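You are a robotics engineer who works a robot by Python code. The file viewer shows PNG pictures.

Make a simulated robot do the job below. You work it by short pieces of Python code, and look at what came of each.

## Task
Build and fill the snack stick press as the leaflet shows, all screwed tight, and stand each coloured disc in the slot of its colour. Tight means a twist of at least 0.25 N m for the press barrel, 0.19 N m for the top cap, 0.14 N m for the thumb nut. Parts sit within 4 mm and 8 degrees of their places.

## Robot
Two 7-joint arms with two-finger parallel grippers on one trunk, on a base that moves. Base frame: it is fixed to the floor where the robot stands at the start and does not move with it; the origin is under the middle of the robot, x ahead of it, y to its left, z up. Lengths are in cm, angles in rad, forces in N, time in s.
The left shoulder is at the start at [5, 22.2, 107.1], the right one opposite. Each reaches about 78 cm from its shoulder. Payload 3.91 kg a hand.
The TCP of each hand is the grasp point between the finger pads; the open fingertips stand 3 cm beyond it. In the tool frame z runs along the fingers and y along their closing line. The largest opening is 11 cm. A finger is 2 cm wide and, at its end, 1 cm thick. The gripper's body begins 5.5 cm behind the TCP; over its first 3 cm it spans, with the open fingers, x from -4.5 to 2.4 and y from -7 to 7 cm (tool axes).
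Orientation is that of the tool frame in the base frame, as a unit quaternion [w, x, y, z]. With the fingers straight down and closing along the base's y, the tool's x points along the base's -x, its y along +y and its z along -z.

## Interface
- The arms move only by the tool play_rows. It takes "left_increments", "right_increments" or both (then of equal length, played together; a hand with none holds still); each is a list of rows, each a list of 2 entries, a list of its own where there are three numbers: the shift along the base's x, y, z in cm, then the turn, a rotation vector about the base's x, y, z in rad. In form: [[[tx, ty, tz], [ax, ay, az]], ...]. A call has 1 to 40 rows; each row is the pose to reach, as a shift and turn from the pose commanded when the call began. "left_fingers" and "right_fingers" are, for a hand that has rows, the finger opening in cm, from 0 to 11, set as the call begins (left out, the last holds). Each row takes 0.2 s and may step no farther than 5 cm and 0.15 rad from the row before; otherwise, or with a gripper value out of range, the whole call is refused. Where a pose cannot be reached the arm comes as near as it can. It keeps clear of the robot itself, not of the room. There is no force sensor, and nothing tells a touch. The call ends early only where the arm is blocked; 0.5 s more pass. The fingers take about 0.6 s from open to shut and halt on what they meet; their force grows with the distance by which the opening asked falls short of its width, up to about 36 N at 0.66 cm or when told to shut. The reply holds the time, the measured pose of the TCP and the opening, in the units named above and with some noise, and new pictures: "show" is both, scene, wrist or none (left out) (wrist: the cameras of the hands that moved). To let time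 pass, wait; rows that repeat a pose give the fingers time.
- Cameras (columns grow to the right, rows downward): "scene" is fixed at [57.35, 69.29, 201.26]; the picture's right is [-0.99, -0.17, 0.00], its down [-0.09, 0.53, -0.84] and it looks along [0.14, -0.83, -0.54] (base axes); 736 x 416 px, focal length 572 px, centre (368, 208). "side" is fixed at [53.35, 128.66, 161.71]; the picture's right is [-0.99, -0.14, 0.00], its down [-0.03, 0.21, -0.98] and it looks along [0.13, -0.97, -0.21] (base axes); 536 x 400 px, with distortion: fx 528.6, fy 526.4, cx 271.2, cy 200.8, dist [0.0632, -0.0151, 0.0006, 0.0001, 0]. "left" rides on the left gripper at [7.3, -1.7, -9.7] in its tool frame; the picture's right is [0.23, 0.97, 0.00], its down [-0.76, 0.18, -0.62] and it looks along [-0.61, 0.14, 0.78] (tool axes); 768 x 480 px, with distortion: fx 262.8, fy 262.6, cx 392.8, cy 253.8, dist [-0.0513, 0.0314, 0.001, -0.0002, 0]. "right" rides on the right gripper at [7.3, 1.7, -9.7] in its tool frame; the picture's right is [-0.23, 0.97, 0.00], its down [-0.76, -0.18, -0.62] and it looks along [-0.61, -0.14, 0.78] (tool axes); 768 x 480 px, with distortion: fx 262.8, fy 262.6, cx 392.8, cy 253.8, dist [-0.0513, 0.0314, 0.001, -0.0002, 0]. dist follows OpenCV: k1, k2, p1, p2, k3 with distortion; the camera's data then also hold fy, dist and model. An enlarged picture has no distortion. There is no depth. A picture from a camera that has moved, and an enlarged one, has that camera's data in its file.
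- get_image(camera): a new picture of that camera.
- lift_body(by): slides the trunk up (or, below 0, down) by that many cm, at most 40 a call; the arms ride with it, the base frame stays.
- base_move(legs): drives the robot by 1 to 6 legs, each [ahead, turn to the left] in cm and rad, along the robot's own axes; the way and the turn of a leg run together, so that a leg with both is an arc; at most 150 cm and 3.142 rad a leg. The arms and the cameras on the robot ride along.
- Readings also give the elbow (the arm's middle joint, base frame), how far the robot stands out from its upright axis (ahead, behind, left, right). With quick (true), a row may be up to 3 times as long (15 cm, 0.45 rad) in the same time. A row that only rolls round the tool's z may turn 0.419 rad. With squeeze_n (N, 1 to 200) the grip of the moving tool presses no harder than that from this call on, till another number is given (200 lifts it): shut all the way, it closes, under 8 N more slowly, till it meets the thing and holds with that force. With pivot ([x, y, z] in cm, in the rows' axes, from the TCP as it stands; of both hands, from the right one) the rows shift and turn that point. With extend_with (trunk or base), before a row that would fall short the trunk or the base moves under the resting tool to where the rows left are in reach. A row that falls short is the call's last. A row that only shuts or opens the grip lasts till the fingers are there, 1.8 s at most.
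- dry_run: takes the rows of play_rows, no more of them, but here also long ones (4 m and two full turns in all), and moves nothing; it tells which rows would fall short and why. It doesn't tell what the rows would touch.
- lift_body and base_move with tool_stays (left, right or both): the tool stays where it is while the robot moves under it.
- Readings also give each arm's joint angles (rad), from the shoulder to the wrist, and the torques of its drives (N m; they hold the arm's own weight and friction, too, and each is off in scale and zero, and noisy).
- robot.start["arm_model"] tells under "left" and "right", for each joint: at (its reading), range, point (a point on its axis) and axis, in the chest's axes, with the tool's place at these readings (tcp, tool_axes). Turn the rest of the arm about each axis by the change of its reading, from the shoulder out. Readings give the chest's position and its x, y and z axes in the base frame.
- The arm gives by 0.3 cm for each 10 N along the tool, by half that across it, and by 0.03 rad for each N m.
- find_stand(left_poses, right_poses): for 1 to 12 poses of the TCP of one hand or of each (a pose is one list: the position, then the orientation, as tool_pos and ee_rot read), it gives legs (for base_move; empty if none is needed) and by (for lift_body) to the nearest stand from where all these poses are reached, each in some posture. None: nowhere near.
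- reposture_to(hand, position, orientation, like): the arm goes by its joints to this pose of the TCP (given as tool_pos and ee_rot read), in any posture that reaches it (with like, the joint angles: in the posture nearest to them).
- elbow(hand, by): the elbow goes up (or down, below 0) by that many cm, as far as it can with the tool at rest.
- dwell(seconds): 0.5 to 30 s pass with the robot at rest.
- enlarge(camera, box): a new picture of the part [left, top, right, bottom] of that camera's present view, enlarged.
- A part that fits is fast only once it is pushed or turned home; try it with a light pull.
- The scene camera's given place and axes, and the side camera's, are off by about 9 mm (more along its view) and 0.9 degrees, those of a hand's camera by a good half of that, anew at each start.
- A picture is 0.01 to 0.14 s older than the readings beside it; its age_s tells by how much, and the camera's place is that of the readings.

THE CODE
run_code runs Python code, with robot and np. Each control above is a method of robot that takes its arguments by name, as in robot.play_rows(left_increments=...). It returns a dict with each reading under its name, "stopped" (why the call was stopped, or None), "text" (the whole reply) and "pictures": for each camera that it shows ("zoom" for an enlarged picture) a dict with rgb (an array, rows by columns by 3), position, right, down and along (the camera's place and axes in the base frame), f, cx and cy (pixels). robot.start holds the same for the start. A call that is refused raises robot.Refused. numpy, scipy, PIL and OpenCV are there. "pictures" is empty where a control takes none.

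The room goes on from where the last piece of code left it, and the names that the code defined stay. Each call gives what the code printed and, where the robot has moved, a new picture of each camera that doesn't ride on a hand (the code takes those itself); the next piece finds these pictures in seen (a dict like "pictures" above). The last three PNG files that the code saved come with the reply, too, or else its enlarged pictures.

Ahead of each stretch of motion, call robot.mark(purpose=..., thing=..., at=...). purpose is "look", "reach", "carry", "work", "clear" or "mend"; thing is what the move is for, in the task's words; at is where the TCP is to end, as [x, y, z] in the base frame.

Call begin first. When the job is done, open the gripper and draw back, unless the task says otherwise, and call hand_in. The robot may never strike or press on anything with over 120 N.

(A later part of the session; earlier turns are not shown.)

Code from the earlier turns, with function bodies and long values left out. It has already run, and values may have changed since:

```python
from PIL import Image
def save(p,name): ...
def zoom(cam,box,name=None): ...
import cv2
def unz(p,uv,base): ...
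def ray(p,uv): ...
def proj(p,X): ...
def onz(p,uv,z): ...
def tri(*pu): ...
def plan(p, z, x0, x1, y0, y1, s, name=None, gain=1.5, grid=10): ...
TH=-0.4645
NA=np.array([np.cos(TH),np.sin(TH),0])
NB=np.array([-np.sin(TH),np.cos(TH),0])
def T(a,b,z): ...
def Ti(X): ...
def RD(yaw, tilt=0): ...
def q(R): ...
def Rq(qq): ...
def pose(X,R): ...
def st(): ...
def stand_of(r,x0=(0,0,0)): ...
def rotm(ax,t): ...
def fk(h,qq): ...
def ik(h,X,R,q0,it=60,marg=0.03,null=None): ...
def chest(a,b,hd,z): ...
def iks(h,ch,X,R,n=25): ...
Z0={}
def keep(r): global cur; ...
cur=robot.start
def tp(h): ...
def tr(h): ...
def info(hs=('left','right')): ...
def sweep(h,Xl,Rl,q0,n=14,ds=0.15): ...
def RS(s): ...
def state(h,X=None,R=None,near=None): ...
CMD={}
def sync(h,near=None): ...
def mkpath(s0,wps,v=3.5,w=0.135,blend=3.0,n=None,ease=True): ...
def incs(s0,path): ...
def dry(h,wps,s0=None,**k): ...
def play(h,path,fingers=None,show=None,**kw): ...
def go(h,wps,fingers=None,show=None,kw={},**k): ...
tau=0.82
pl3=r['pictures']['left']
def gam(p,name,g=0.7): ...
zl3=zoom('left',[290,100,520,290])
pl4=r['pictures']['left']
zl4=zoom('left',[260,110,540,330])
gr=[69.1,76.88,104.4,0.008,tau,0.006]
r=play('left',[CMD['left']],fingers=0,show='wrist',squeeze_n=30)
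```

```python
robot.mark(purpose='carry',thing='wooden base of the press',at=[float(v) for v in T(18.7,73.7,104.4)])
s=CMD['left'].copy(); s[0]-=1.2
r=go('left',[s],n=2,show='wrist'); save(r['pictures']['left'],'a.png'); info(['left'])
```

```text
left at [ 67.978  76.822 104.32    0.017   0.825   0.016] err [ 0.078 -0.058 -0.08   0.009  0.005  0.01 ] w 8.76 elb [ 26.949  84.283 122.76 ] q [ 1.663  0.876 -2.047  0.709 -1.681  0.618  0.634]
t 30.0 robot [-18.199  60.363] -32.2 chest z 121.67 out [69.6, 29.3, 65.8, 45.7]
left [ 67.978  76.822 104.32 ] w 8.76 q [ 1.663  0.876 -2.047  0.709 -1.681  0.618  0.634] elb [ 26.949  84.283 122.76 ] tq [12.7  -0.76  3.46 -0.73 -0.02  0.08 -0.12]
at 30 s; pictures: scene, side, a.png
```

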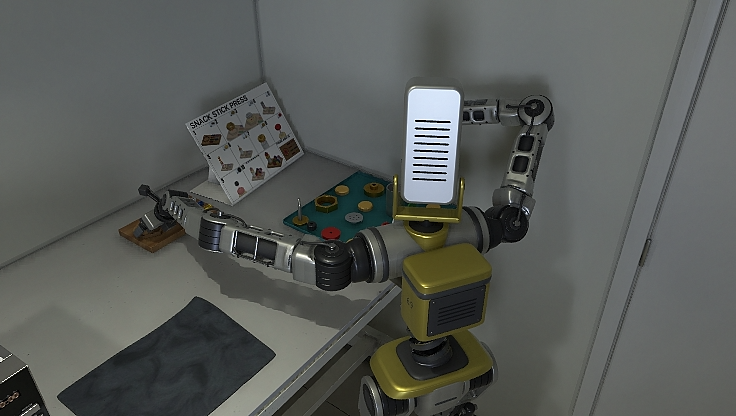

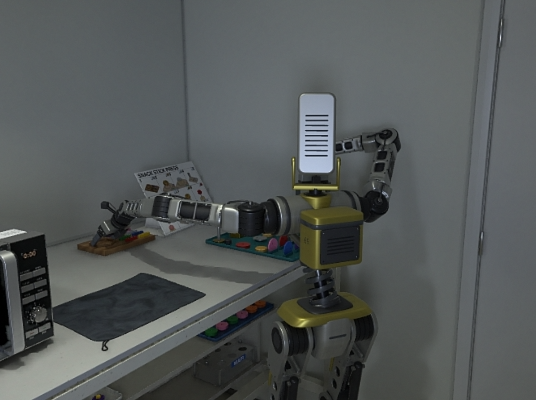

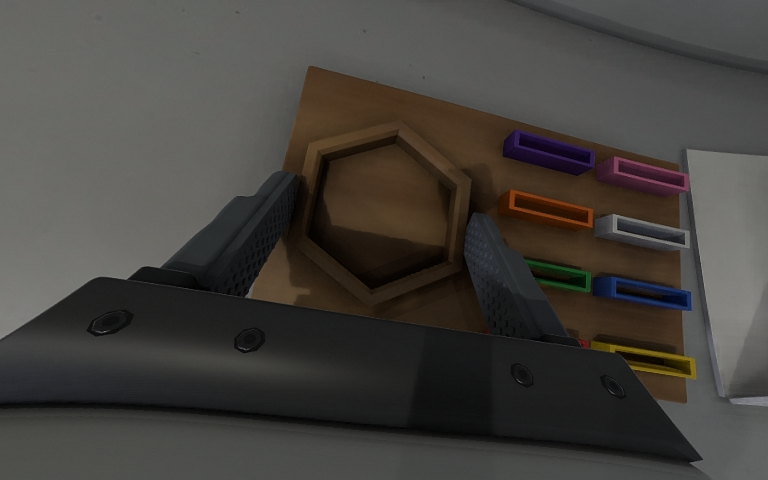

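```python
def hs(a,b,z,az,t=0): return np.array([a,b,z,az,t*np.cos(az),t*np.sin(az)])
mid=hs(46,75.8,104.4,0.08,tau)
dry('left',[mid],v=2.8)
r=go('left',[mid],v=2.8,show='wrist'); save(r['pictures']['left'],'a.png'); info(['left'])
```

```text
10 rows: every row is in reach
left at [ 45.99   75.703 104.32    0.079   0.814   0.073] err [-0.01  -0.097 -0.08  -0.001 -0.003  0.008] w 8.77 elb [ 17.558  99.028 122.38 ] q [ 1.92   1.466 -2.091  2.019 -2.438  1.182  1.428]
t 33.2 robot [-18.199  60.363] -32.2 chest z 121.71 out [51.7, 29.3, 57.9, 45.6]
left [ 45.99   75.703 104.32 ] w 8.77 q [ 1.92   1.466 -2.091  2.019 -2.438  1.182  1.428] elb [ 17.558  99.028 122.38 ] tq [10.4  -3.92  8.88  1.33 -1.34 -0.37  0.26]
at 33 s; pictures: scene, side, a.png
```

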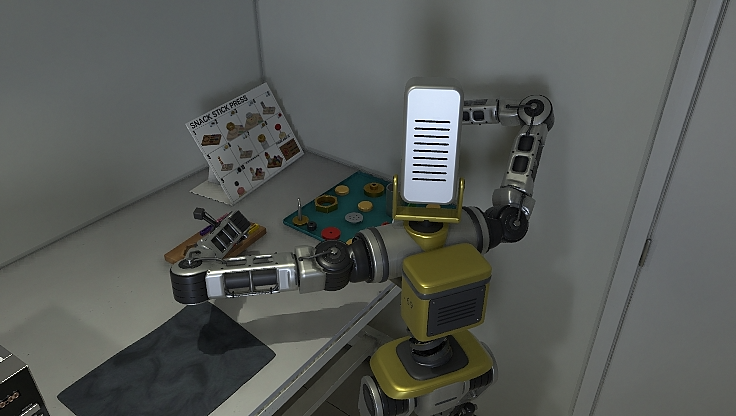

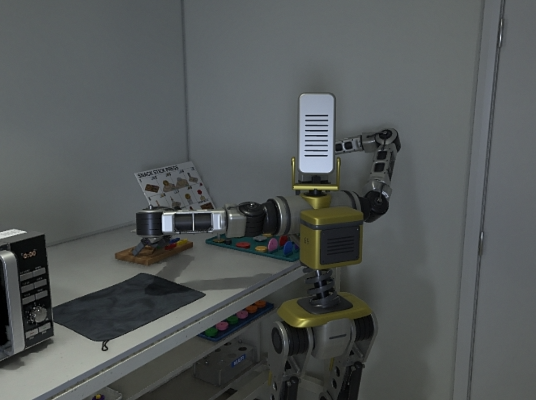

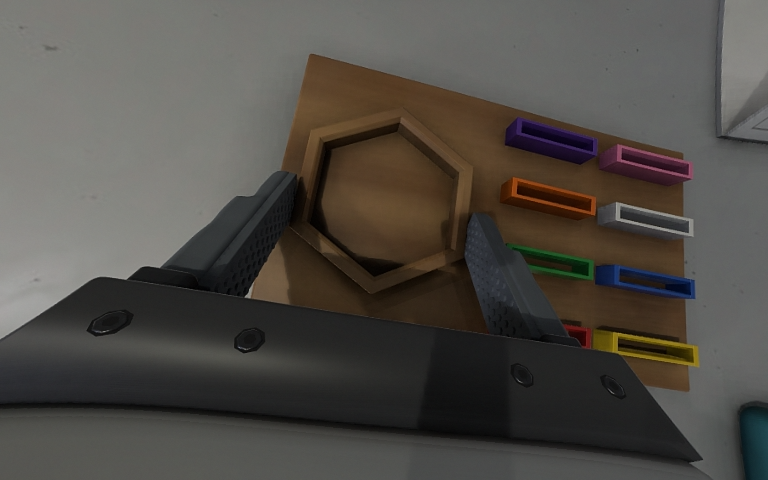

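```python
x,y,hd=cur['robot x, y, heading']
r=keep(robot.base_move(legs=[[0,float(TH+np.radians(13)-hd)]],tool_stays='left')); info(); print(state('left',near=0)-CMD['left'])
sync('right',0)
pr3=robot.get_image(camera='right')['pictures']['right']; save(pr3,'a.png')
z=zoom('left',[240,100,540,320]); gam(z,'b.png')
```

```text
t 40.3 robot [-18.105  60.309] 12.7 chest z 121.72 out [69.5, 29.3, 31.1, 45.8]
left [ 45.985  75.399 104.4  ] w 8.77 q [ 1.691  0.119 -1.943  1.141 -2.096  0.855  1.211] elb [ 10.342  91.397 124.33 ] tq [18.95  0.02  6.97 -1.69 -1.08 -0.98  0.41]
right [ 24.87   51.956 118.04 ] w 11.01 q [ 2.539  0.628 -2.3    1.852 -0.866  1.367  1.005] elb [ 10.075  27.396 141.73 ] tq [ 8.59 -2.32  4.6  -3.49  0.07 -0.01  0.01]
[-0.015 -0.401  0.    -0.006 -0.006  0.009]
at 40 s; pictures: scene, side, a.png, b.png
```

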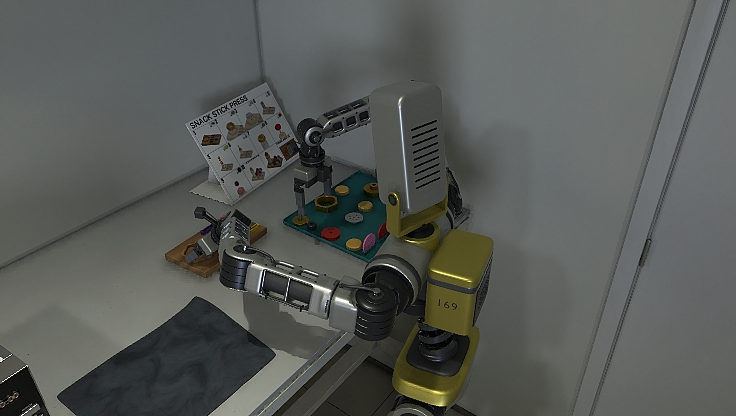

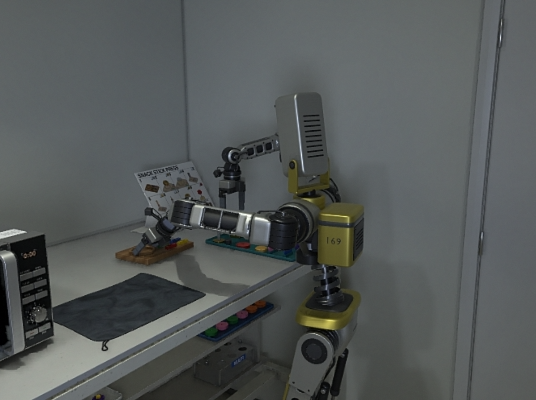

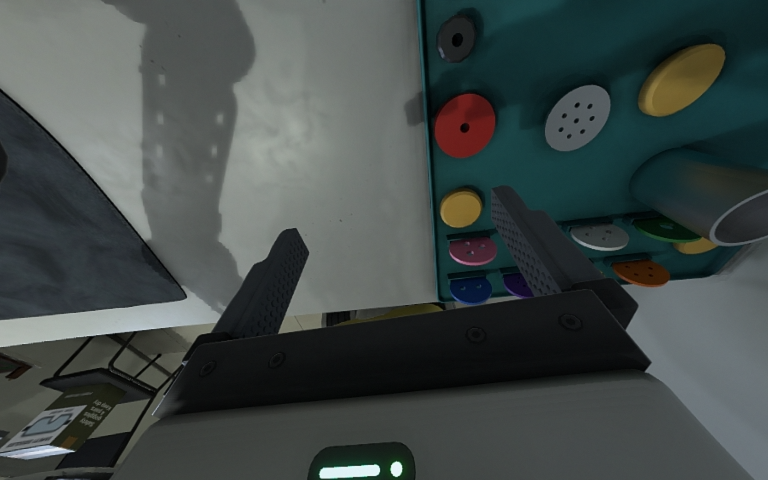

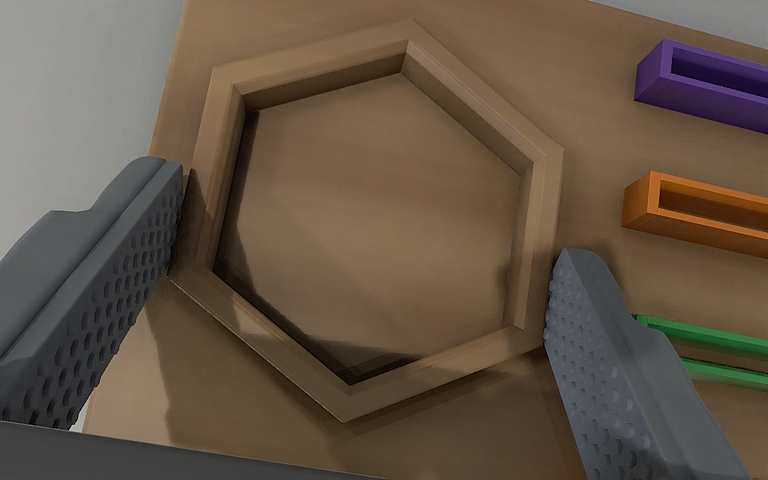

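```python
VIEWS={}
def tiles(h,name,boxes=None):
    base=robot.get_image(camera=h)['pictures'][h]
    if boxes is None: boxes=[[x0,y0,x0+272,y0+170] for y0 in (0,150) for x0 in (0,248,496)]
    v=dict(h=h,base=base,z=[zoom(h,b) for b in boxes],X=tp(h).copy(),R=tr(h).as_matrix(),w=cur[h+'_gripper_width'],q=np.array(cur[h+'_joint angles']),cmd=CMD[h].copy())
    VIEWS[name]=v; return v
tiles('right','r3')
sync('left',0); s=CMD['left'].copy(); s[2]=104.42; s[5]-=0.005
robot.mark(purpose='mend',thing='grip on the wooden base',at=[float(v) for v in T(s[0]+2,s[1],s[2])])
s2=s+[2.0,0.16,0,0,0,0]
play('left',[s,s,(s+s2)/2,s2],fingers=9.6)
play('left',[s2],fingers=0,squeeze_n=200)
end=hs(20.0,73.9,104.45,0.21,tau)
robot.mark(purpose='carry',thing='wooden base of the press',at=[float(v) for v in T(*end[:3])])
dry('left',[end],v=2.5);
```

```text
left at [ 48.024  75.638 104.29    0.074   0.811   0.075] err [ 0.039  0.079 -0.13   0.     0.     0.005] w 9.58 elb [ 10.54   90.042 123.67 ] q [ 1.656  0.063 -1.925  0.988 -2.042  0.819  1.103]
left at [ 48.007  75.629 104.29    0.074   0.811   0.075] err [ 0.021  0.07  -0.13   0.     0.     0.005] w 8.78 elb [ 10.701  90.279 123.48 ] q [ 1.656  0.065 -1.925  0.99  -2.044  0.819  1.103]
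13 rows: every row is in reach
at 43 s; pictures: scene, side, 114_zoom.png, 115_zoom.png, 116_zoom.png
```

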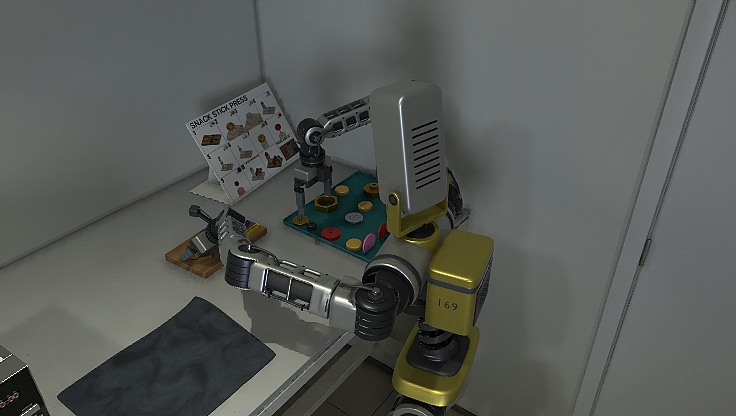

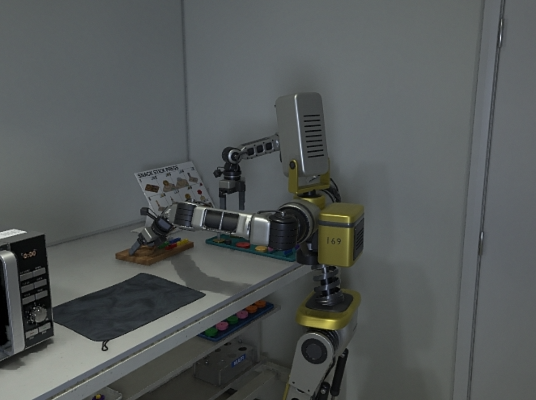

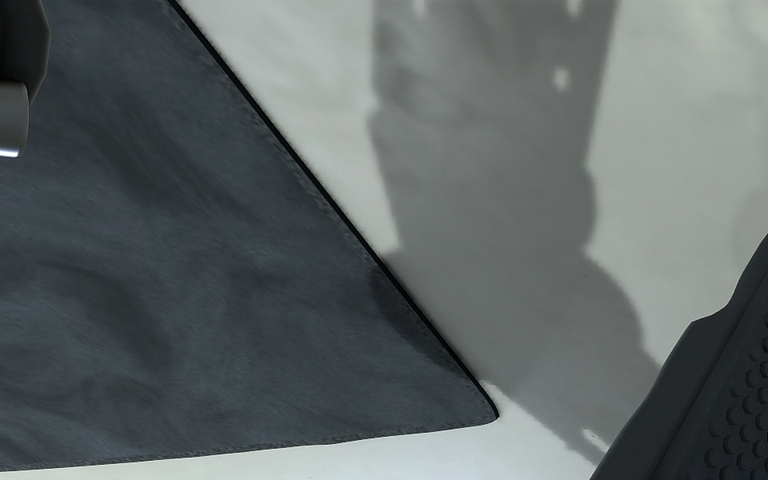

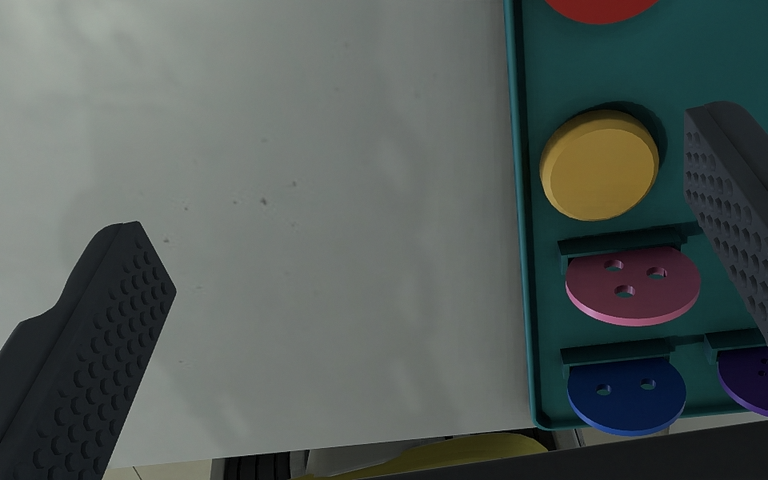

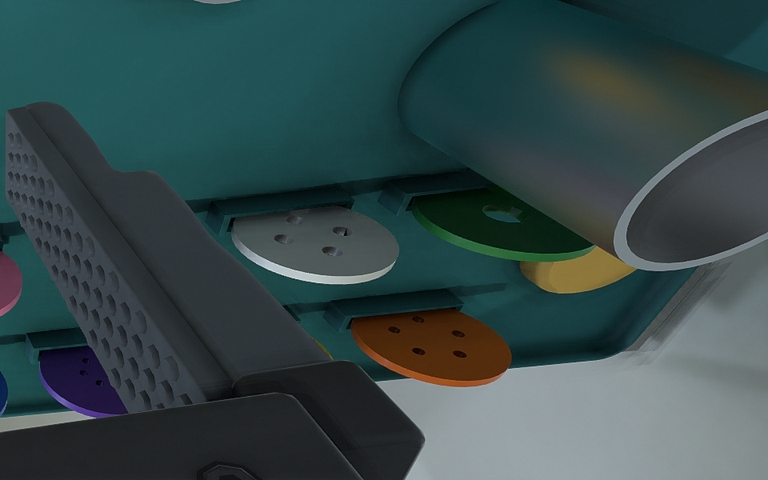

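```python
path=mkpath(CMD['left'],[end],v=2.5); d=robot.dry_run(left_increments=incs(CMD['left'],path))
if 'every row' in d['text'] and abs(cur['left_gripper_width']-8.75)<0.15:
    r=play('left',path,show='wrist'); save(r['pictures']['left'],'a.png'); info()
else: print(d['text'])
```

```text
left at [ 20.111  74.089 104.17    0.217   0.799   0.179] err [ 0.111  0.189 -0.28   0.007 -0.003  0.008] w 8.76 elb [  6.934  97.619 127.89 ] q [ 1.819  0.354 -1.965  2.286 -2.363  1.525  2.054]
t 46.4 robot [-18.114  60.305] 12.7 chest z 121.83 out [49.8, 29.3, 37.6, 45.7]
left [ 20.111  74.089 104.17 ] w 8.76 q [ 1.819  0.354 -1.965  2.286 -2.363  1.525  2.054] elb [  6.934  97.619 127.89 ] tq [11.57 -0.37  5.62  0.69 -1.    0.51 -0.05]
right [ 24.843  51.965 118.06 ] w 11.01 q [ 2.539  0.627 -2.3    1.85  -0.866  1.368  1.004] elb [ 10.186  27.553 141.46 ] tq [ 8.86 -2.49  4.94 -3.36  0.02 -0.01  0.01]
at 46 s; pictures: scene, side, a.png
```

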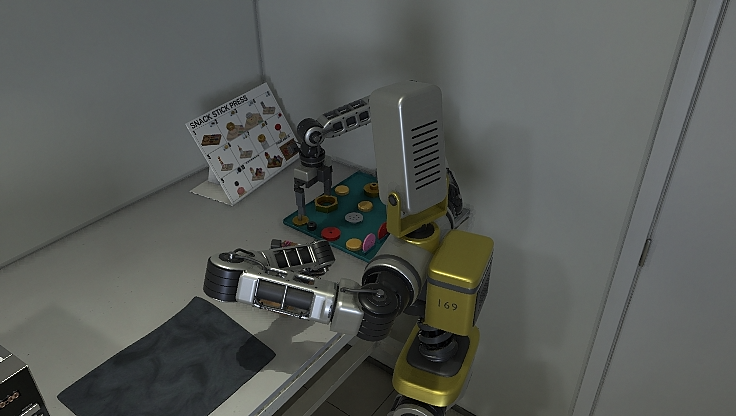

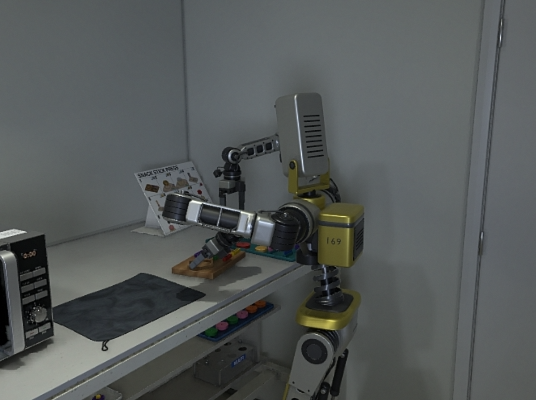

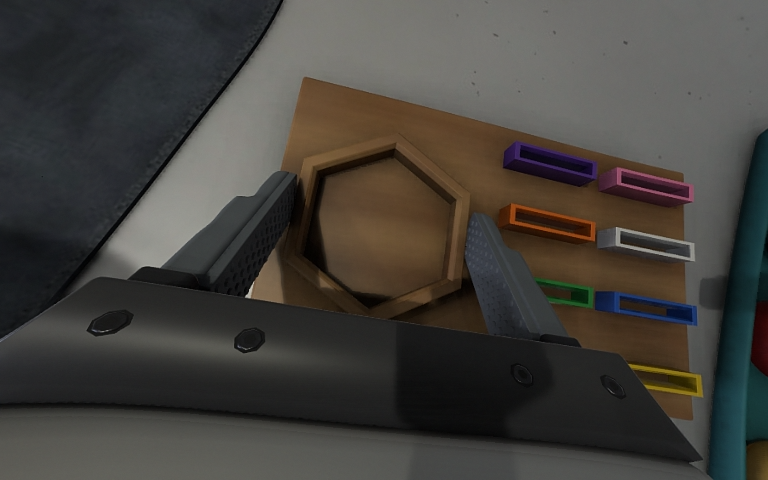

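```python
tiles('left','l5')
hx=np.array([Ti(onz(Z0['t1'],u,99.7)) for u in [(321,144),(385,116),(451,130),(457,170),(397,197),(327,181)]]); c=hx.mean(0)
print(c,np.linalg.norm(hx-c,axis=1),np.degrees(np.arctan2(*(hx-c)[:,1::-1].T)))
def play2(pL,pR,lf=None,rf=None,show=None,**kw):
    n=max(len(pL),len(pR)); pL=list(pL)+[pL[-1]]*(n-len(pL)); pR=list(pR)+[pR[-1]]*(n-len(pR))
    a=dict(left_increments=incs(CMD['left'],pL),right_increments=incs(CMD['right'],pR))
    if lf is not None: a['left_fingers']=float(lf)
    if rf is not None: a['right_fingers']=float(rf)
    if show: a['show']=show
    r=keep(robot.play_rows(**a,**kw))
    for h,p in (('left',pL),('right',pR)):
        if r.get('stopped'): sync(h,p[-1][3])
        else: CMD[h]=np.array(p[-1])
        m=state(h,near=CMD[h][3]); print(h,'at',m,'err',m-CMD[h],'w',cur[h+'_gripper_width'],'elb',Ti(cur[h+'_elbow']),'q',np.array(cur[h+'_joint angles']))
    return r
s=CMD['left'].copy(); up=s+[-0.5,0,3.5,0,0,0]
hov=np.array([27.5,88,106.5,0.12,0.1,-0.97])
robot.mark(purpose='clear',thing='wooden base of the press',at=[float(v) for v in T(*hov[:3])])
play('left',[s,s+[0,0,0.3,0,0,0],s+[-0.2,0,1.6,0,0,0],up],fingers=9.8)
dry('left',[[22,81,110,0.16,0.5,-0.35],hov],blend=8)
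print(CMD['right']); dry('right',[[37.6,32.5,113,0.1,0,0]]);
```

```text
[39.483 29.558 99.7  ] [4.198 4.402 4.369 4.156 4.373 4.274] [  18.622  -46.408 -103.326 -164.616  135.321   74.936]
left at [ 19.494  74.048 107.76    0.207   0.798   0.172] err [-0.006  0.148 -0.19  -0.003 -0.004  0.001] w 9.76 elb [  5.945  98.41  130.23 ] q [ 1.902  0.384 -1.887  2.321 -2.243  1.532  2.007]
11 rows: every row is in reach
[ 24.87   51.956 118.04    0.08    0.002   0.001]
8 rows: every row is in reach
at 48 s; pictures: scene, side, 128_zoom.png, 129_zoom.png, 130_zoom.png
```

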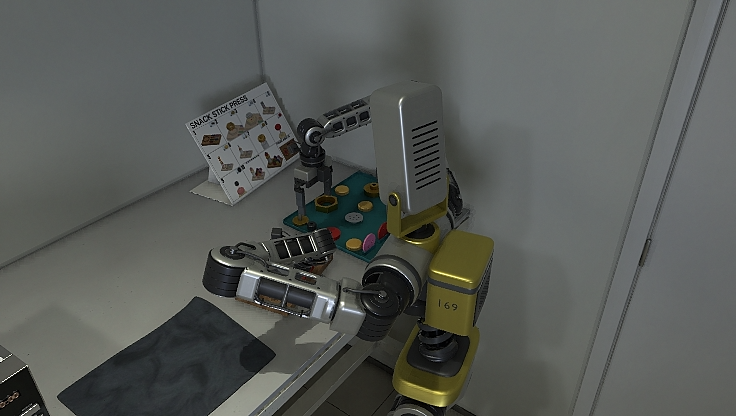

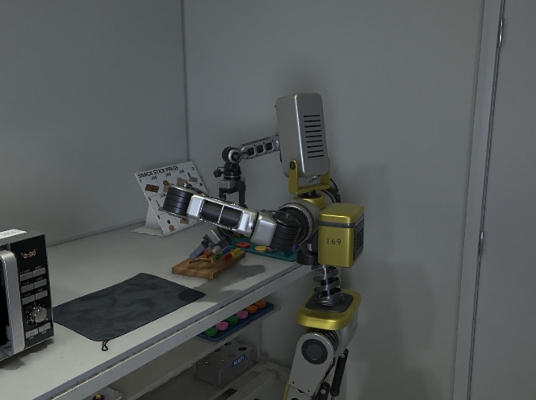

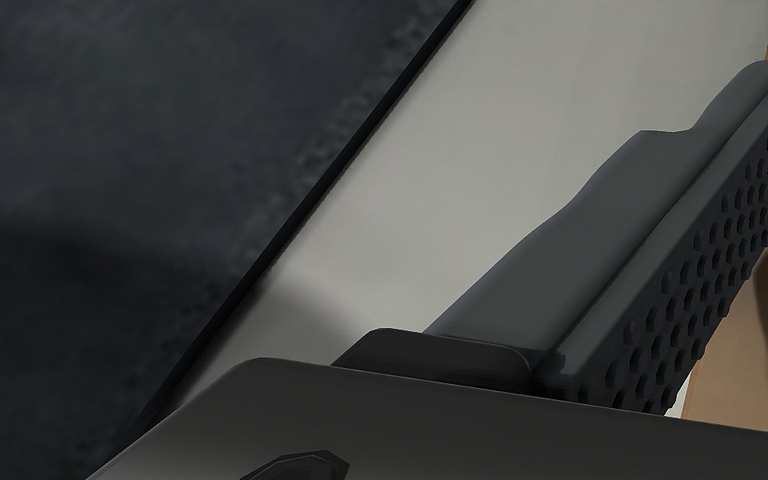

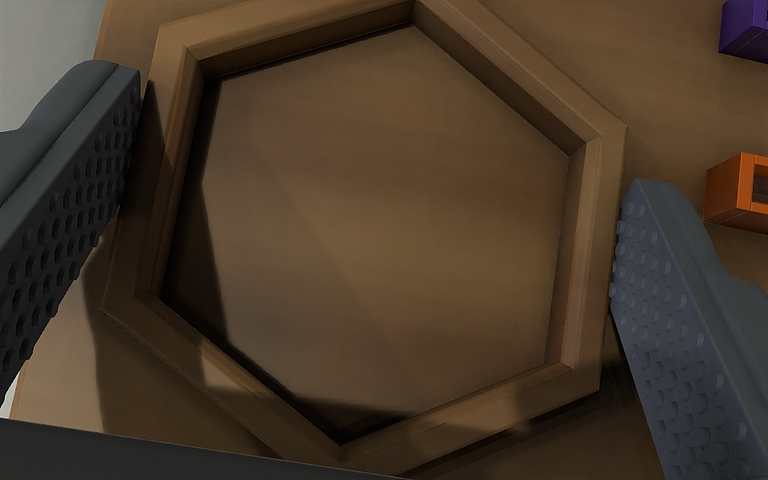

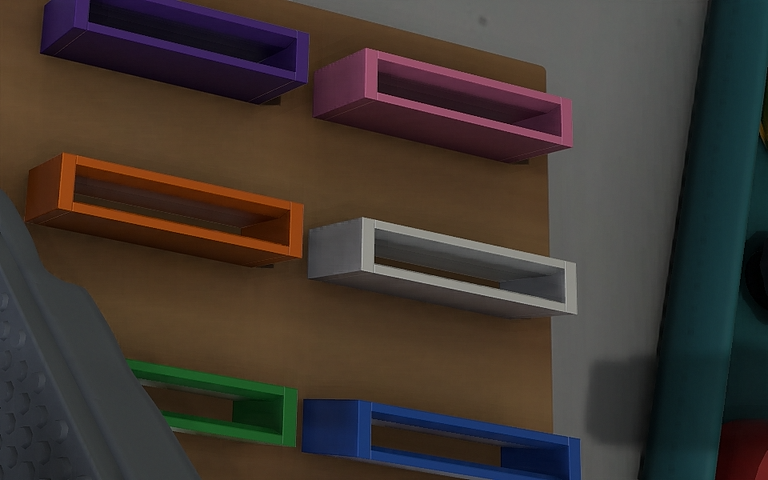

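```python
v=tiles('right','r4'); save(v['base'],'a.png')
robot.mark(purpose='reach',thing='hex ring',at=[float(x) for x in T(38,32.7,103)])
pL=mkpath(CMD['left'],[[22,81,110,0.16,0.5,-0.35],hov],blend=8)
pR=mkpath(CMD['right'],[[34,38,117,0.2,0,0],[38,32.7,113,0.26,0,0]],blend=8,n=len(pL))
r=play2(pL,pR,lf=0,rf=9.2); info([])
v=tiles('right','r5'); save(v['base'],'b.png')
v=tiles('left','l6'); save(v['base'],'c.png')
```

```text
left at [ 27.473  88.08  106.3     0.118   0.105  -0.975] err [-0.027  0.08  -0.2   -0.002  0.005 -0.005] w 0.02 elb [ -2.659 108.46  119.39 ] q [ 1.45   0.855 -1.539  1.312 -0.661  1.244  0.141]
right at [ 37.816  32.527 112.99    0.26   -0.004   0.   ] err [-0.184 -0.173 -0.01   0.    -0.004  0.   ] w 9.2 elb [ 12.188  19.876 131.17 ] q [ 2.185  0.977 -2.168  1.358 -1.232  1.581  0.246]
t 50.5 robot [-18.114  60.305] 12.7 chest z 121.83 out [61.9, 29.3, 49.4, 52.7]
at 50 s; pictures: scene, side, a.png, b.png, c.png
```

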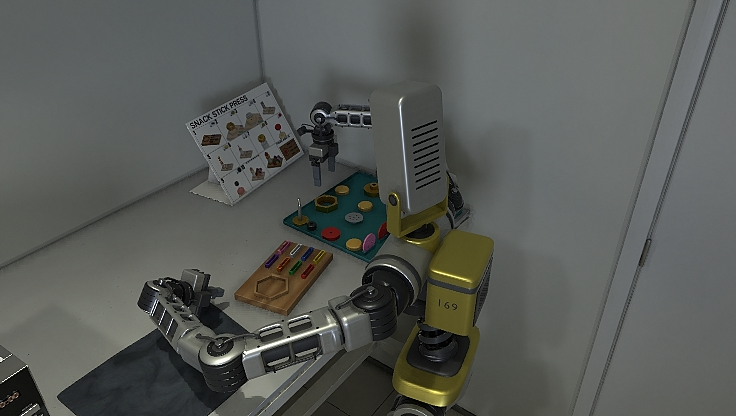

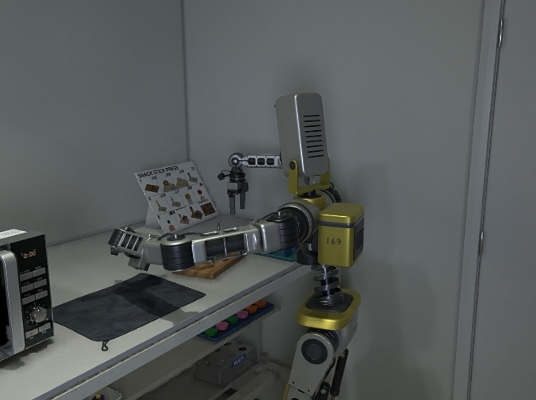

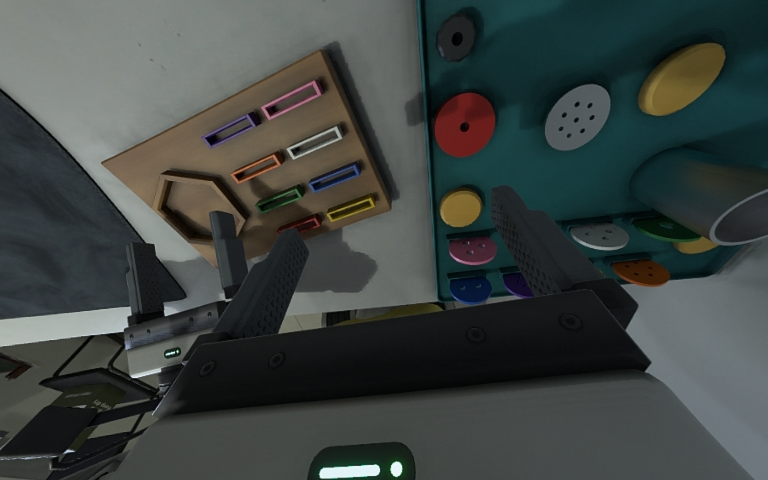

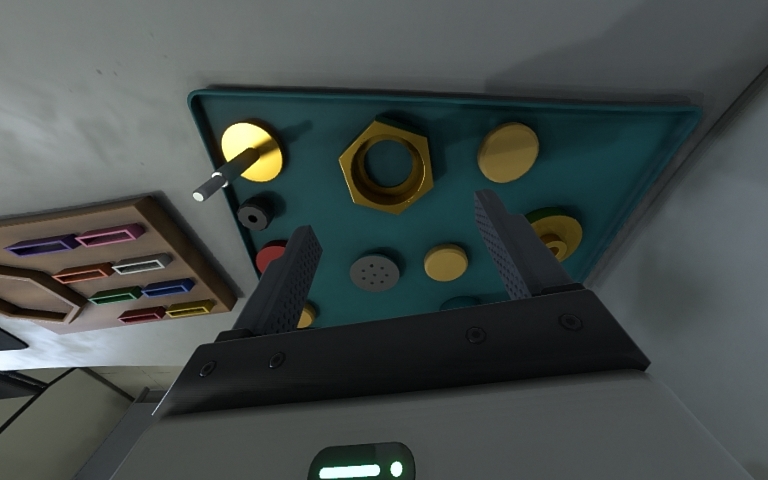

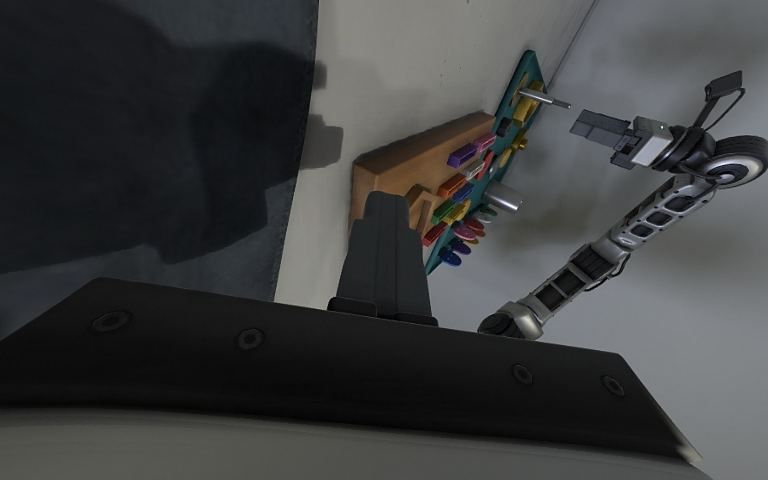

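```python
from scipy.ndimage import map_coordinates, gaussian_filter
MT=np.array([NA,NB,[0,0,1]])
def vprep(v):
    b=v['base']; v['o']=Ti(b['position']); Rm=MT@np.array([b['right'],b['down'],b['along']]).T
    U,_,Vt=np.linalg.svd(Rm); v['Rc']=U@Vt
    if 'X' in v: v['Xt']=Ti(v['X']); v['Rt']=MT@v['R']
    return v
PAR={}; PRI={}
def par(k,val,sig=None):
    PAR[k]=np.array(val,float).reshape(-1)
    if sig is not None: PRI[k]=(PAR[k].copy(),np.broadcast_to(np.array(sig,float),PAR[k].shape).copy())
for h in ('left','right'): par('m_'+h,np.zeros(6),[.01]*3+[.5]*3)
for h in ('scene','side'): par('m_'+h,np.zeros(6),[.02]*3+[1.5]*3)
def rv2m(r):
    t=np.sqrt(r@r); return np.eye(3) if t<1e-12 else rotm(r/t,t)
def toolpose(vn,P):
    v=VIEWS[vn]; d=P.get('v_'+vn)
    if d is None: return v['Xt'],v['Rt']
    return v['Xt']+d[3:],rv2m(d[:3])@v['Rt']
def campose(vn,P):
    v=VIEWS[vn]; m=P['m_'+v['h']]; R=v['Rc']@rv2m(m[:3]); o=v['o']+v['Rc']@m[3:]
    d=P.get('v_'+vn)
    if d is not None and 'Xt' in v:
        D=rv2m(d[:3]); o=v['Xt']+d[3:]+D@(o-v['Xt']); R=D@R
    return o,R
def nproj(vn,X,P=None):
    o,R=campose(vn,P or PAR); Y=(np.atleast_2d(X)-o)@R; return Y[:,:2]/Y[:,2:3],Y[:,2]
def pix(z,n): return n*z['f']+[z['cx'],z['cy']]
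def vray(vn,zi,uv):
    z=VIEWS[vn]['z'][zi] if zi is not None else VIEWS[vn]['base']; o,R=campose(vn,PAR)
    d=ray(z,uv)[1]; b=VIEWS[vn]['base']; dc=np.linalg.solve(np.array([b['right'],b['down'],b['along']]).T,d); d=R@dc; return o,d/np.linalg.norm(d)
def vz(vn,zi,uv,zz):
    o,d=vray(vn,zi,uv); return o+d*(zz-o[2])/d[2]
def vtri(*ob):
    A=np.zeros((3,3));b=np.zeros(3);R=[]
    for vn,zi,uv in ob:
        o,d=vray(vn,zi,uv);M=np.eye(3)-np.outer(d,d);A+=M;b+=M@o;R.append((o,M))
    X=np.linalg.solve(A,b); return X,[round(float(np.linalg.norm(M@(X-o))),2) for o,M in R]
def regview(vn,sr=0.0015,st=0.035):
    v=vprep(VIEWS[vn])
    if 'Xt' in v: par('v_'+vn,np.zeros(6),[sr]*3+[st]*3)
for vn in VIEWS: regview(vn)
CUR={}   # name -> (func(P,t,vn)->pts, n samples)
def circ(f,n=48,rng=(0,2*np.pi)):
    def g(P,t,vn):
        a,b,z,r=f(P); th=rng[0]+t*(rng[1]-rng[0]); return np.stack([a+r*np.cos(th),b+r*np.sin(th),z+0*t],1)
    return (g,(np.arange(n)+.5)/n)
def poly(f,ne,k=6,lo=.12,sel=None):
    def g(P,t,vn):
        V=f(P); i=np.floor(t).astype(int); u=(t-i)[:,None]; return V[i%len(V)]*(1-u)+V[(i+1)%len(V)]*u
    return (g,np.concatenate([i+np.linspace(lo,1-lo,k if np.isscalar(k) else k[i]) for i in (range(ne) if sel is None else sel)]))
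def fimg(z):
    if 'fl' not in z: z['fl']=gaussian_filter(np.sqrt(np.asarray(z['rgb'],np.float32))*16,(0.8,0.8,0))
    return z['fl']
def measure(vn,cn,win,thr=2.0,mask=None):
    g,t=CUR[cn]; v=VIEWS[vn]; X=g(PAR,t,vn); n0,dep=nproj(vn,X); n1,_=nproj(vn,g(PAR,t+1e-4,vn)); tg=n1-n0; tg/=np.linalg.norm(tg,axis=1)[:,None]+1e-15; nr=np.stack([tg[:,1],-tg[:,0]],1)
    done=np.zeros(len(t),bool); out=[]
    for zi in np.argsort([-z['f'] for z in v['z']],kind='stable'):
        z=v['z'][zi]; H,W=z['rgb'].shape[:2]; u=pix(z,n0); wp=np.maximum(win*z['f']/np.abs(dep),2.0)
        ok=(~done)&(dep>1)&(u[:,0]>wp+4)&(u[:,0]<W-wp-5)&(u[:,1]>wp+4)&(u[:,1]<H-wp-5)
        if mask is not None: ok&=mask(n0,X)
        for i in np.where(ok)[0]:
            im=fimg(z); s=np.arange(-wp[i]-1,wp[i]+1.01,0.5); pts=u[i]+s[:,None,None]*nr[i]+np.array([-2,-1,0,1,2])[None,:,None]*tg[i]
            pr_=np.stack([map_coordinates(im[...,c],[pts[...,1]-0.5*PIXC,pts[...,0]-0.5*PIXC],order=1,mode='nearest').mean(1) for c in range(3)],1)
            gr=np.linalg.norm(pr_[2:]-pr_[:-2],axis=1); ss=s[1:-1]
            pk=np.where((gr[1:-1]>=gr[:-2])&(gr[1:-1]>gr[2:])&(gr[1:-1]>thr))[0]+1; done[i]=True
            if len(pk)==0: continue
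            j=pk[np.argmax(np.sqrt(gr[pk])*np.exp(-0.5*(ss[pk]/wp[i]/0.8)**2))]
            den=gr[j-1]-2*gr[j]+gr[j+1]; so=ss[j]+0.5*(0.5*(gr[j-1]-gr[j+1])/den if den<0 else 0)
            out.append(np.r_[t[i],n0[i]+nr[i]*so/z['f'],nr[i],dep[i]])
    return np.array(out).reshape(-1,6)
PIXC=0
OBS={}; PTS=[]
def resid(P,keys,sig):
    R=[]
    for (vn,cn) in keys:
        o=OBS[(vn,cn)]
        if len(o)==0: continue
        n,_=nproj(vn,CUR[cn][0](P,o[:,0],vn),P); R.append(((n-o[:,1:3])*o[:,3:5]).sum(1)*o[:,5]/sig)
    return np.concatenate(R) if R else np.zeros(0)
def solve(keys,free,sig=0.03,pts=()):
    idx={};k=0
    for f in free: idx[f]=slice(k,k+len(PAR[f])); k+=len(PAR[f])
    x=np.concatenate([PAR[f] for f in free])
    def un(x):
        P=dict(PAR)
        for f in free: P[f]=x[idx[f]]
        return P
    def F(x):
        P=un(x); e=resid(P,keys,sig); pr=[(P[f]-PRI[f][0])/PRI[f][1] for f in free if f in PRI]+[fn(P) for fn in pts]
        return e,(np.concatenate(pr) if pr else np.zeros(0))
    for it in range(6):
        e,p=F(x); r0=np.r_[e,p]; J=np.zeros((len(r0),len(x)))
        for j in range(len(x)):
            x2=x.copy(); x2[j]+=1e-5; J[:,j]=(np.concatenate(F(x2))-r0)/1e-5
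        s=max(0.5,1.5*np.median(np.abs(e))) if len(e) else 1
        w=np.r_[1/(1+(e/s/1.5)**2)**2*0.3,np.ones(len(p))]; Hh=J.T@(J*w[:,None])+1e-6*np.eye(len(x)); dx=-np.linalg.solve(Hh,J.T@(w*r0)); x=x+dx
        if np.abs(dx).max()<2e-4: break
    for f in free: PAR[f]=x[idx[f]].copy()
    sd=np.sqrt(np.diag(np.linalg.inv(Hh))); return {f:sd[idx[f]] for f in free},(np.median(np.abs(F(x)[0]))*sig if len(e) else 0)
def fit(keys,free,wins=(0.3,0.15,0.07),extra=(),masks={},show=True,pts=(),thr=2.0):
    for w in wins:
        for k in keys: OBS[k]=measure(k[0],k[1],w,thr=thr,mask=masks.get(k,masks.get(k[0])))
        sd,md=solve(list(keys)+list(extra),free,sig=max(0.03,w/4),pts=pts)
    if show:
        print('median resid',round(md,4),'n',sum(len(OBS[k]) for k in keys))
        for f in free: print(' ',f,np.array2string(PAR[f],precision=4),'+-',np.array2string(sd[f],precision=3))
def mosaic(vn,box=None,W=1300):
    v=VIEWS[vn]; b=v['base']
    if box is None: box=[0,0,768,330]
    n0=(np.array(box[:2])-[b['cx'],b['cy']])/b['f']; n1=(np.array(box[2:])-[b['cx'],b['cy']])/b['f']; f=W/(n1[0]-n0[0]); H=int((n1[1]-n0[1])*f)
    out=np.zeros((H,W,3),np.uint8)
    for z in sorted(v['z'],key=lambda z:z['f']):
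        s=f/z['f']; A=np.array([[s,0,-z['cx']*s-n0[0]*f],[0,s,-z['cy']*s-n0[1]*f]])
        im=cv2.warpAffine(np.asarray(z['rgb']),A,(W,H),flags=cv2.INTER_CUBIC); m=cv2.warpAffine(np.ones(z['rgb'].shape[:2],np.uint8),A,(W,H),flags=cv2.INTER_NEAREST); m=cv2.erode(m,np.ones((5,5),np.uint8))>0; out[m]=im[m]
    return dict(rgb=(255*(out/255.)**0.7).astype(np.uint8),f=f,cx=-n0[0]*f,cy=-n0[1]*f,position=b['position'],right=b['right'],down=b['down'],along=b['along'])
def overlay(vn,cns,name,box=None,W=1300,obs=True):
    m=mosaic(vn,box,W); im=m['rgb'].copy()
    for cn in cns:
        g,t=CUR[cn]; n,d=nproj(vn,g(PAR,t,vn))
        for u in pix(m,n)[d>0]:
            if abs(u).max()<1e4: cv2.circle(im,(int(round(u[0]*8)),int(round(u[1]*8))),10,(0,255,0),-1,cv2.LINE_AA,3)
        if obs and (vn,cn) in OBS:
            for u in pix(m,OBS[(vn,cn)][:,1:3]): cv2.circle(im,(int(round(u[0]*8)),int(round(u[1]*8))),7,(255,0,255),-1,cv2.LINE_AA,3)
    Image.fromarray(im).save(name); VIEWS[vn]['mos']=m; return m
def mray(vn,uv):
    m=VIEWS[vn]['mos']; o,R=campose(vn,PAR); d=R@np.array([(uv[0]-m['cx'])/m['f'],(uv[1]-m['cy'])/m['f'],1]); return o,d/np.linalg.norm(d)
def mz(vn,uv,zz):
    o,d=mray(vn,uv); return o+d*(zz-o[2])/d[2]
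def mtri(*ob):
    A=np.zeros((3,3));b=np.zeros(3);R=[]
    for vn,uv in ob:
        o,d=mray(vn,uv);M=np.eye(3)-np.outer(d,d);A+=M;b+=M@o;R.append((o,M))
    X=np.linalg.solve(A,b); return X,[round(float(np.linalg.norm(M@(X-o))),2) for o,M in R]
overlay('r4',[],'a.png',[60,0,768,330],1600); overlay('r5',[],'b.png',[-40,70,620,340],1600);
```

```text
at 50 s; pictures: a.png, b.png
```

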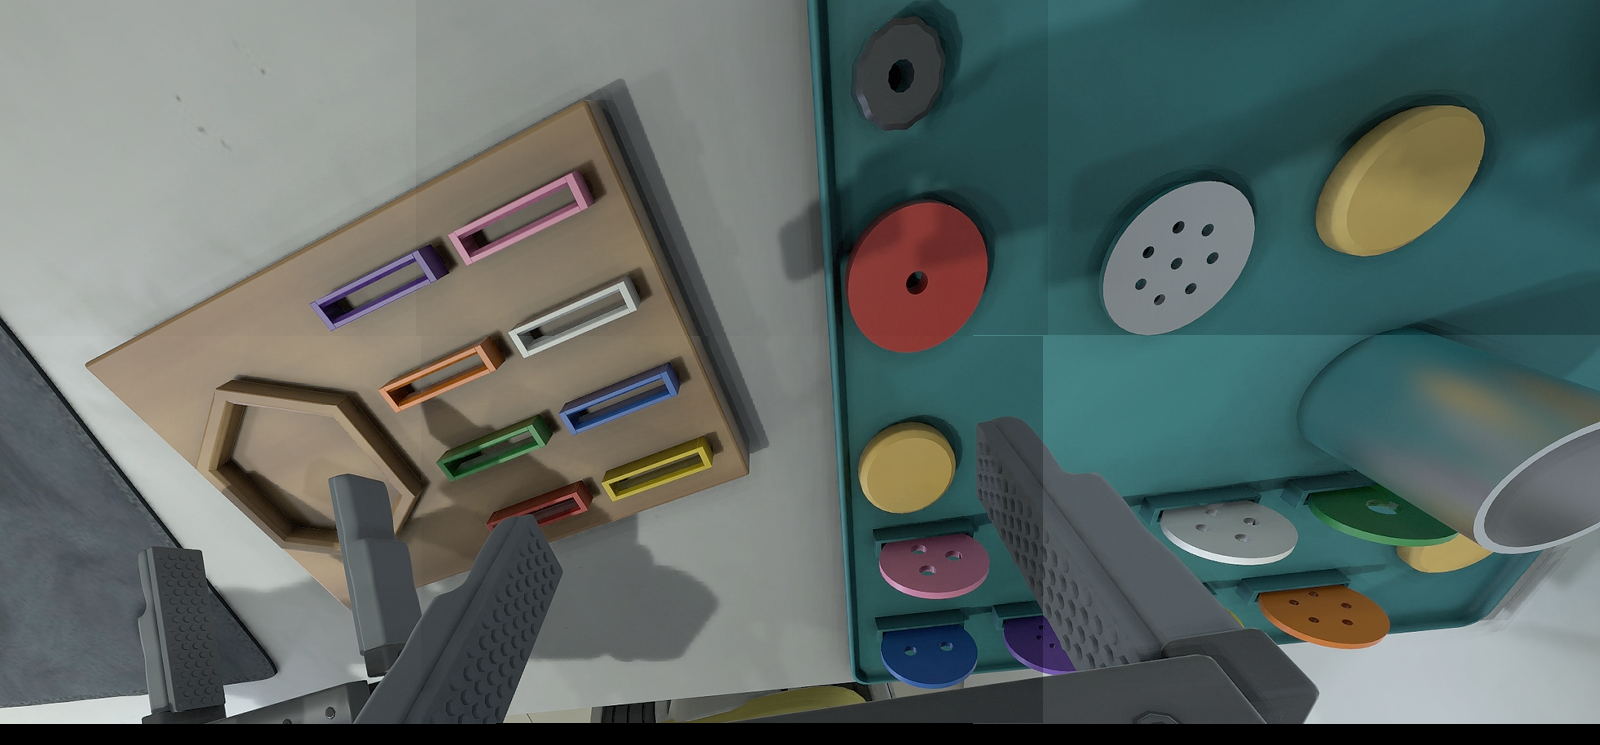

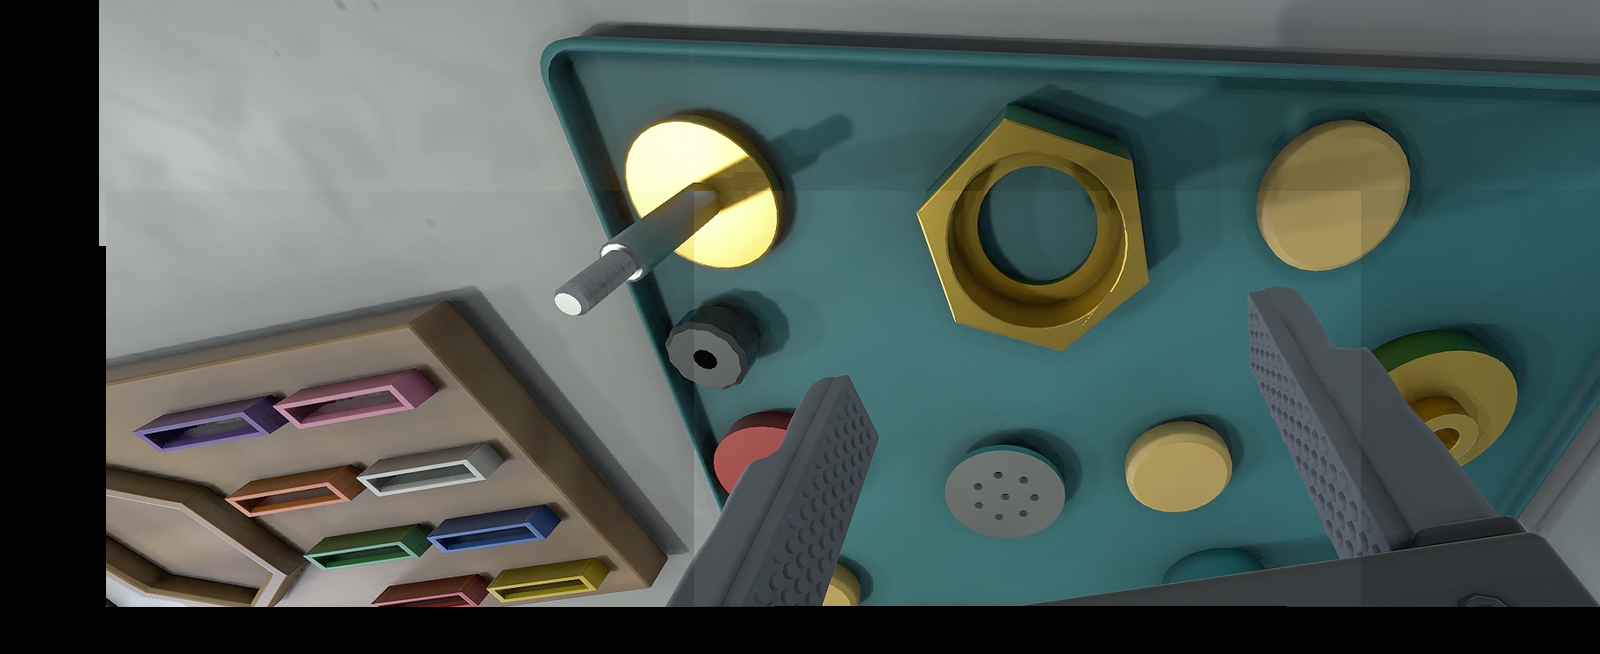

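```python
for k,(a,b) in dict(die=((1176,263),(1005,496)),thumb=((901,75),(705,359)),p2=((1412,181),(1176,471)),cornerRB=((585,101),(410,323)),cornerRF=((748,473),(650,588)),pinkRB=((574,172),(398,378)),pinkLF=((467,264),(296,428)),whiteRB=((624,279),(472,453)),whiteLF=((522,357),(376,497)),yellRF=((712,463),(597,586)),purLB=((310,304),(133,431)),orLF=((394,412),(250,517))).items(): print(k,*mtri(('r4',a),('r5',b)))
print([mz('r4',u,102.35) for u in [(86,365),(585,101),(748,473)]])
print(np.array([mz('r4',u,103.5) for u in [(219,389),(334,403),(420,497),(196,472)]]))
print(np.array([mz('r5',u,101.7) for u in [(1005,118),(1132,160),(1148,282),(1063,351),(955,323),(917,213)]]))
```

```text
die [ 24.454  34.318 100.619] [0.07, 0.07]
thumb [ 32.168  45.743 101.475] [0.08, 0.08]
p2 [ 26.174  26.338 100.622] [0.18, 0.18]
cornerRB [ 33.128  56.667 101.039] [0.11, 0.11]
cornerRF [ 17.744  53.183 101.218] [0.04, 0.04]
pinkRB [ 31.234  57.505 101.98 ] [0.12, 0.12]
pinkLF [ 29.039  62.422 102.487] [0.12, 0.12]
whiteRB [ 27.518  56.699 101.982] [0.09, 0.09]
whiteLF [ 25.311  61.662 102.496] [0.07, 0.07]
yellRF [ 19.173  54.732 102.313] [0.09, 0.09]
purLB [ 28.563  69.372 102.322] [0.1, 0.1]
orLF [ 23.782  68.308 102.392] [0.04, 0.04]
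[array([ 27.656,  80.209, 102.35 ]), array([ 32.996,  56.319, 102.35 ]), array([ 18.325,  53.059, 102.35 ])]
[[ 26.148  74.226 103.5  ]
 [ 24.872  69.83  103.5  ]
 [ 19.994  68.498 103.5  ]
 [ 22.768  78.002 103.5  ]]
[[ 41.111  34.086 101.7  ]
 [ 40.047  30.152 101.7  ]
 [ 36.037  29.136 101.7  ]
 [ 33.166  31.993 101.7  ]
 [ 34.218  36.005 101.7  ]
 [ 38.194  37.001 101.7  ]]
at 50 s; pictures: none, as the robot has not moved
```

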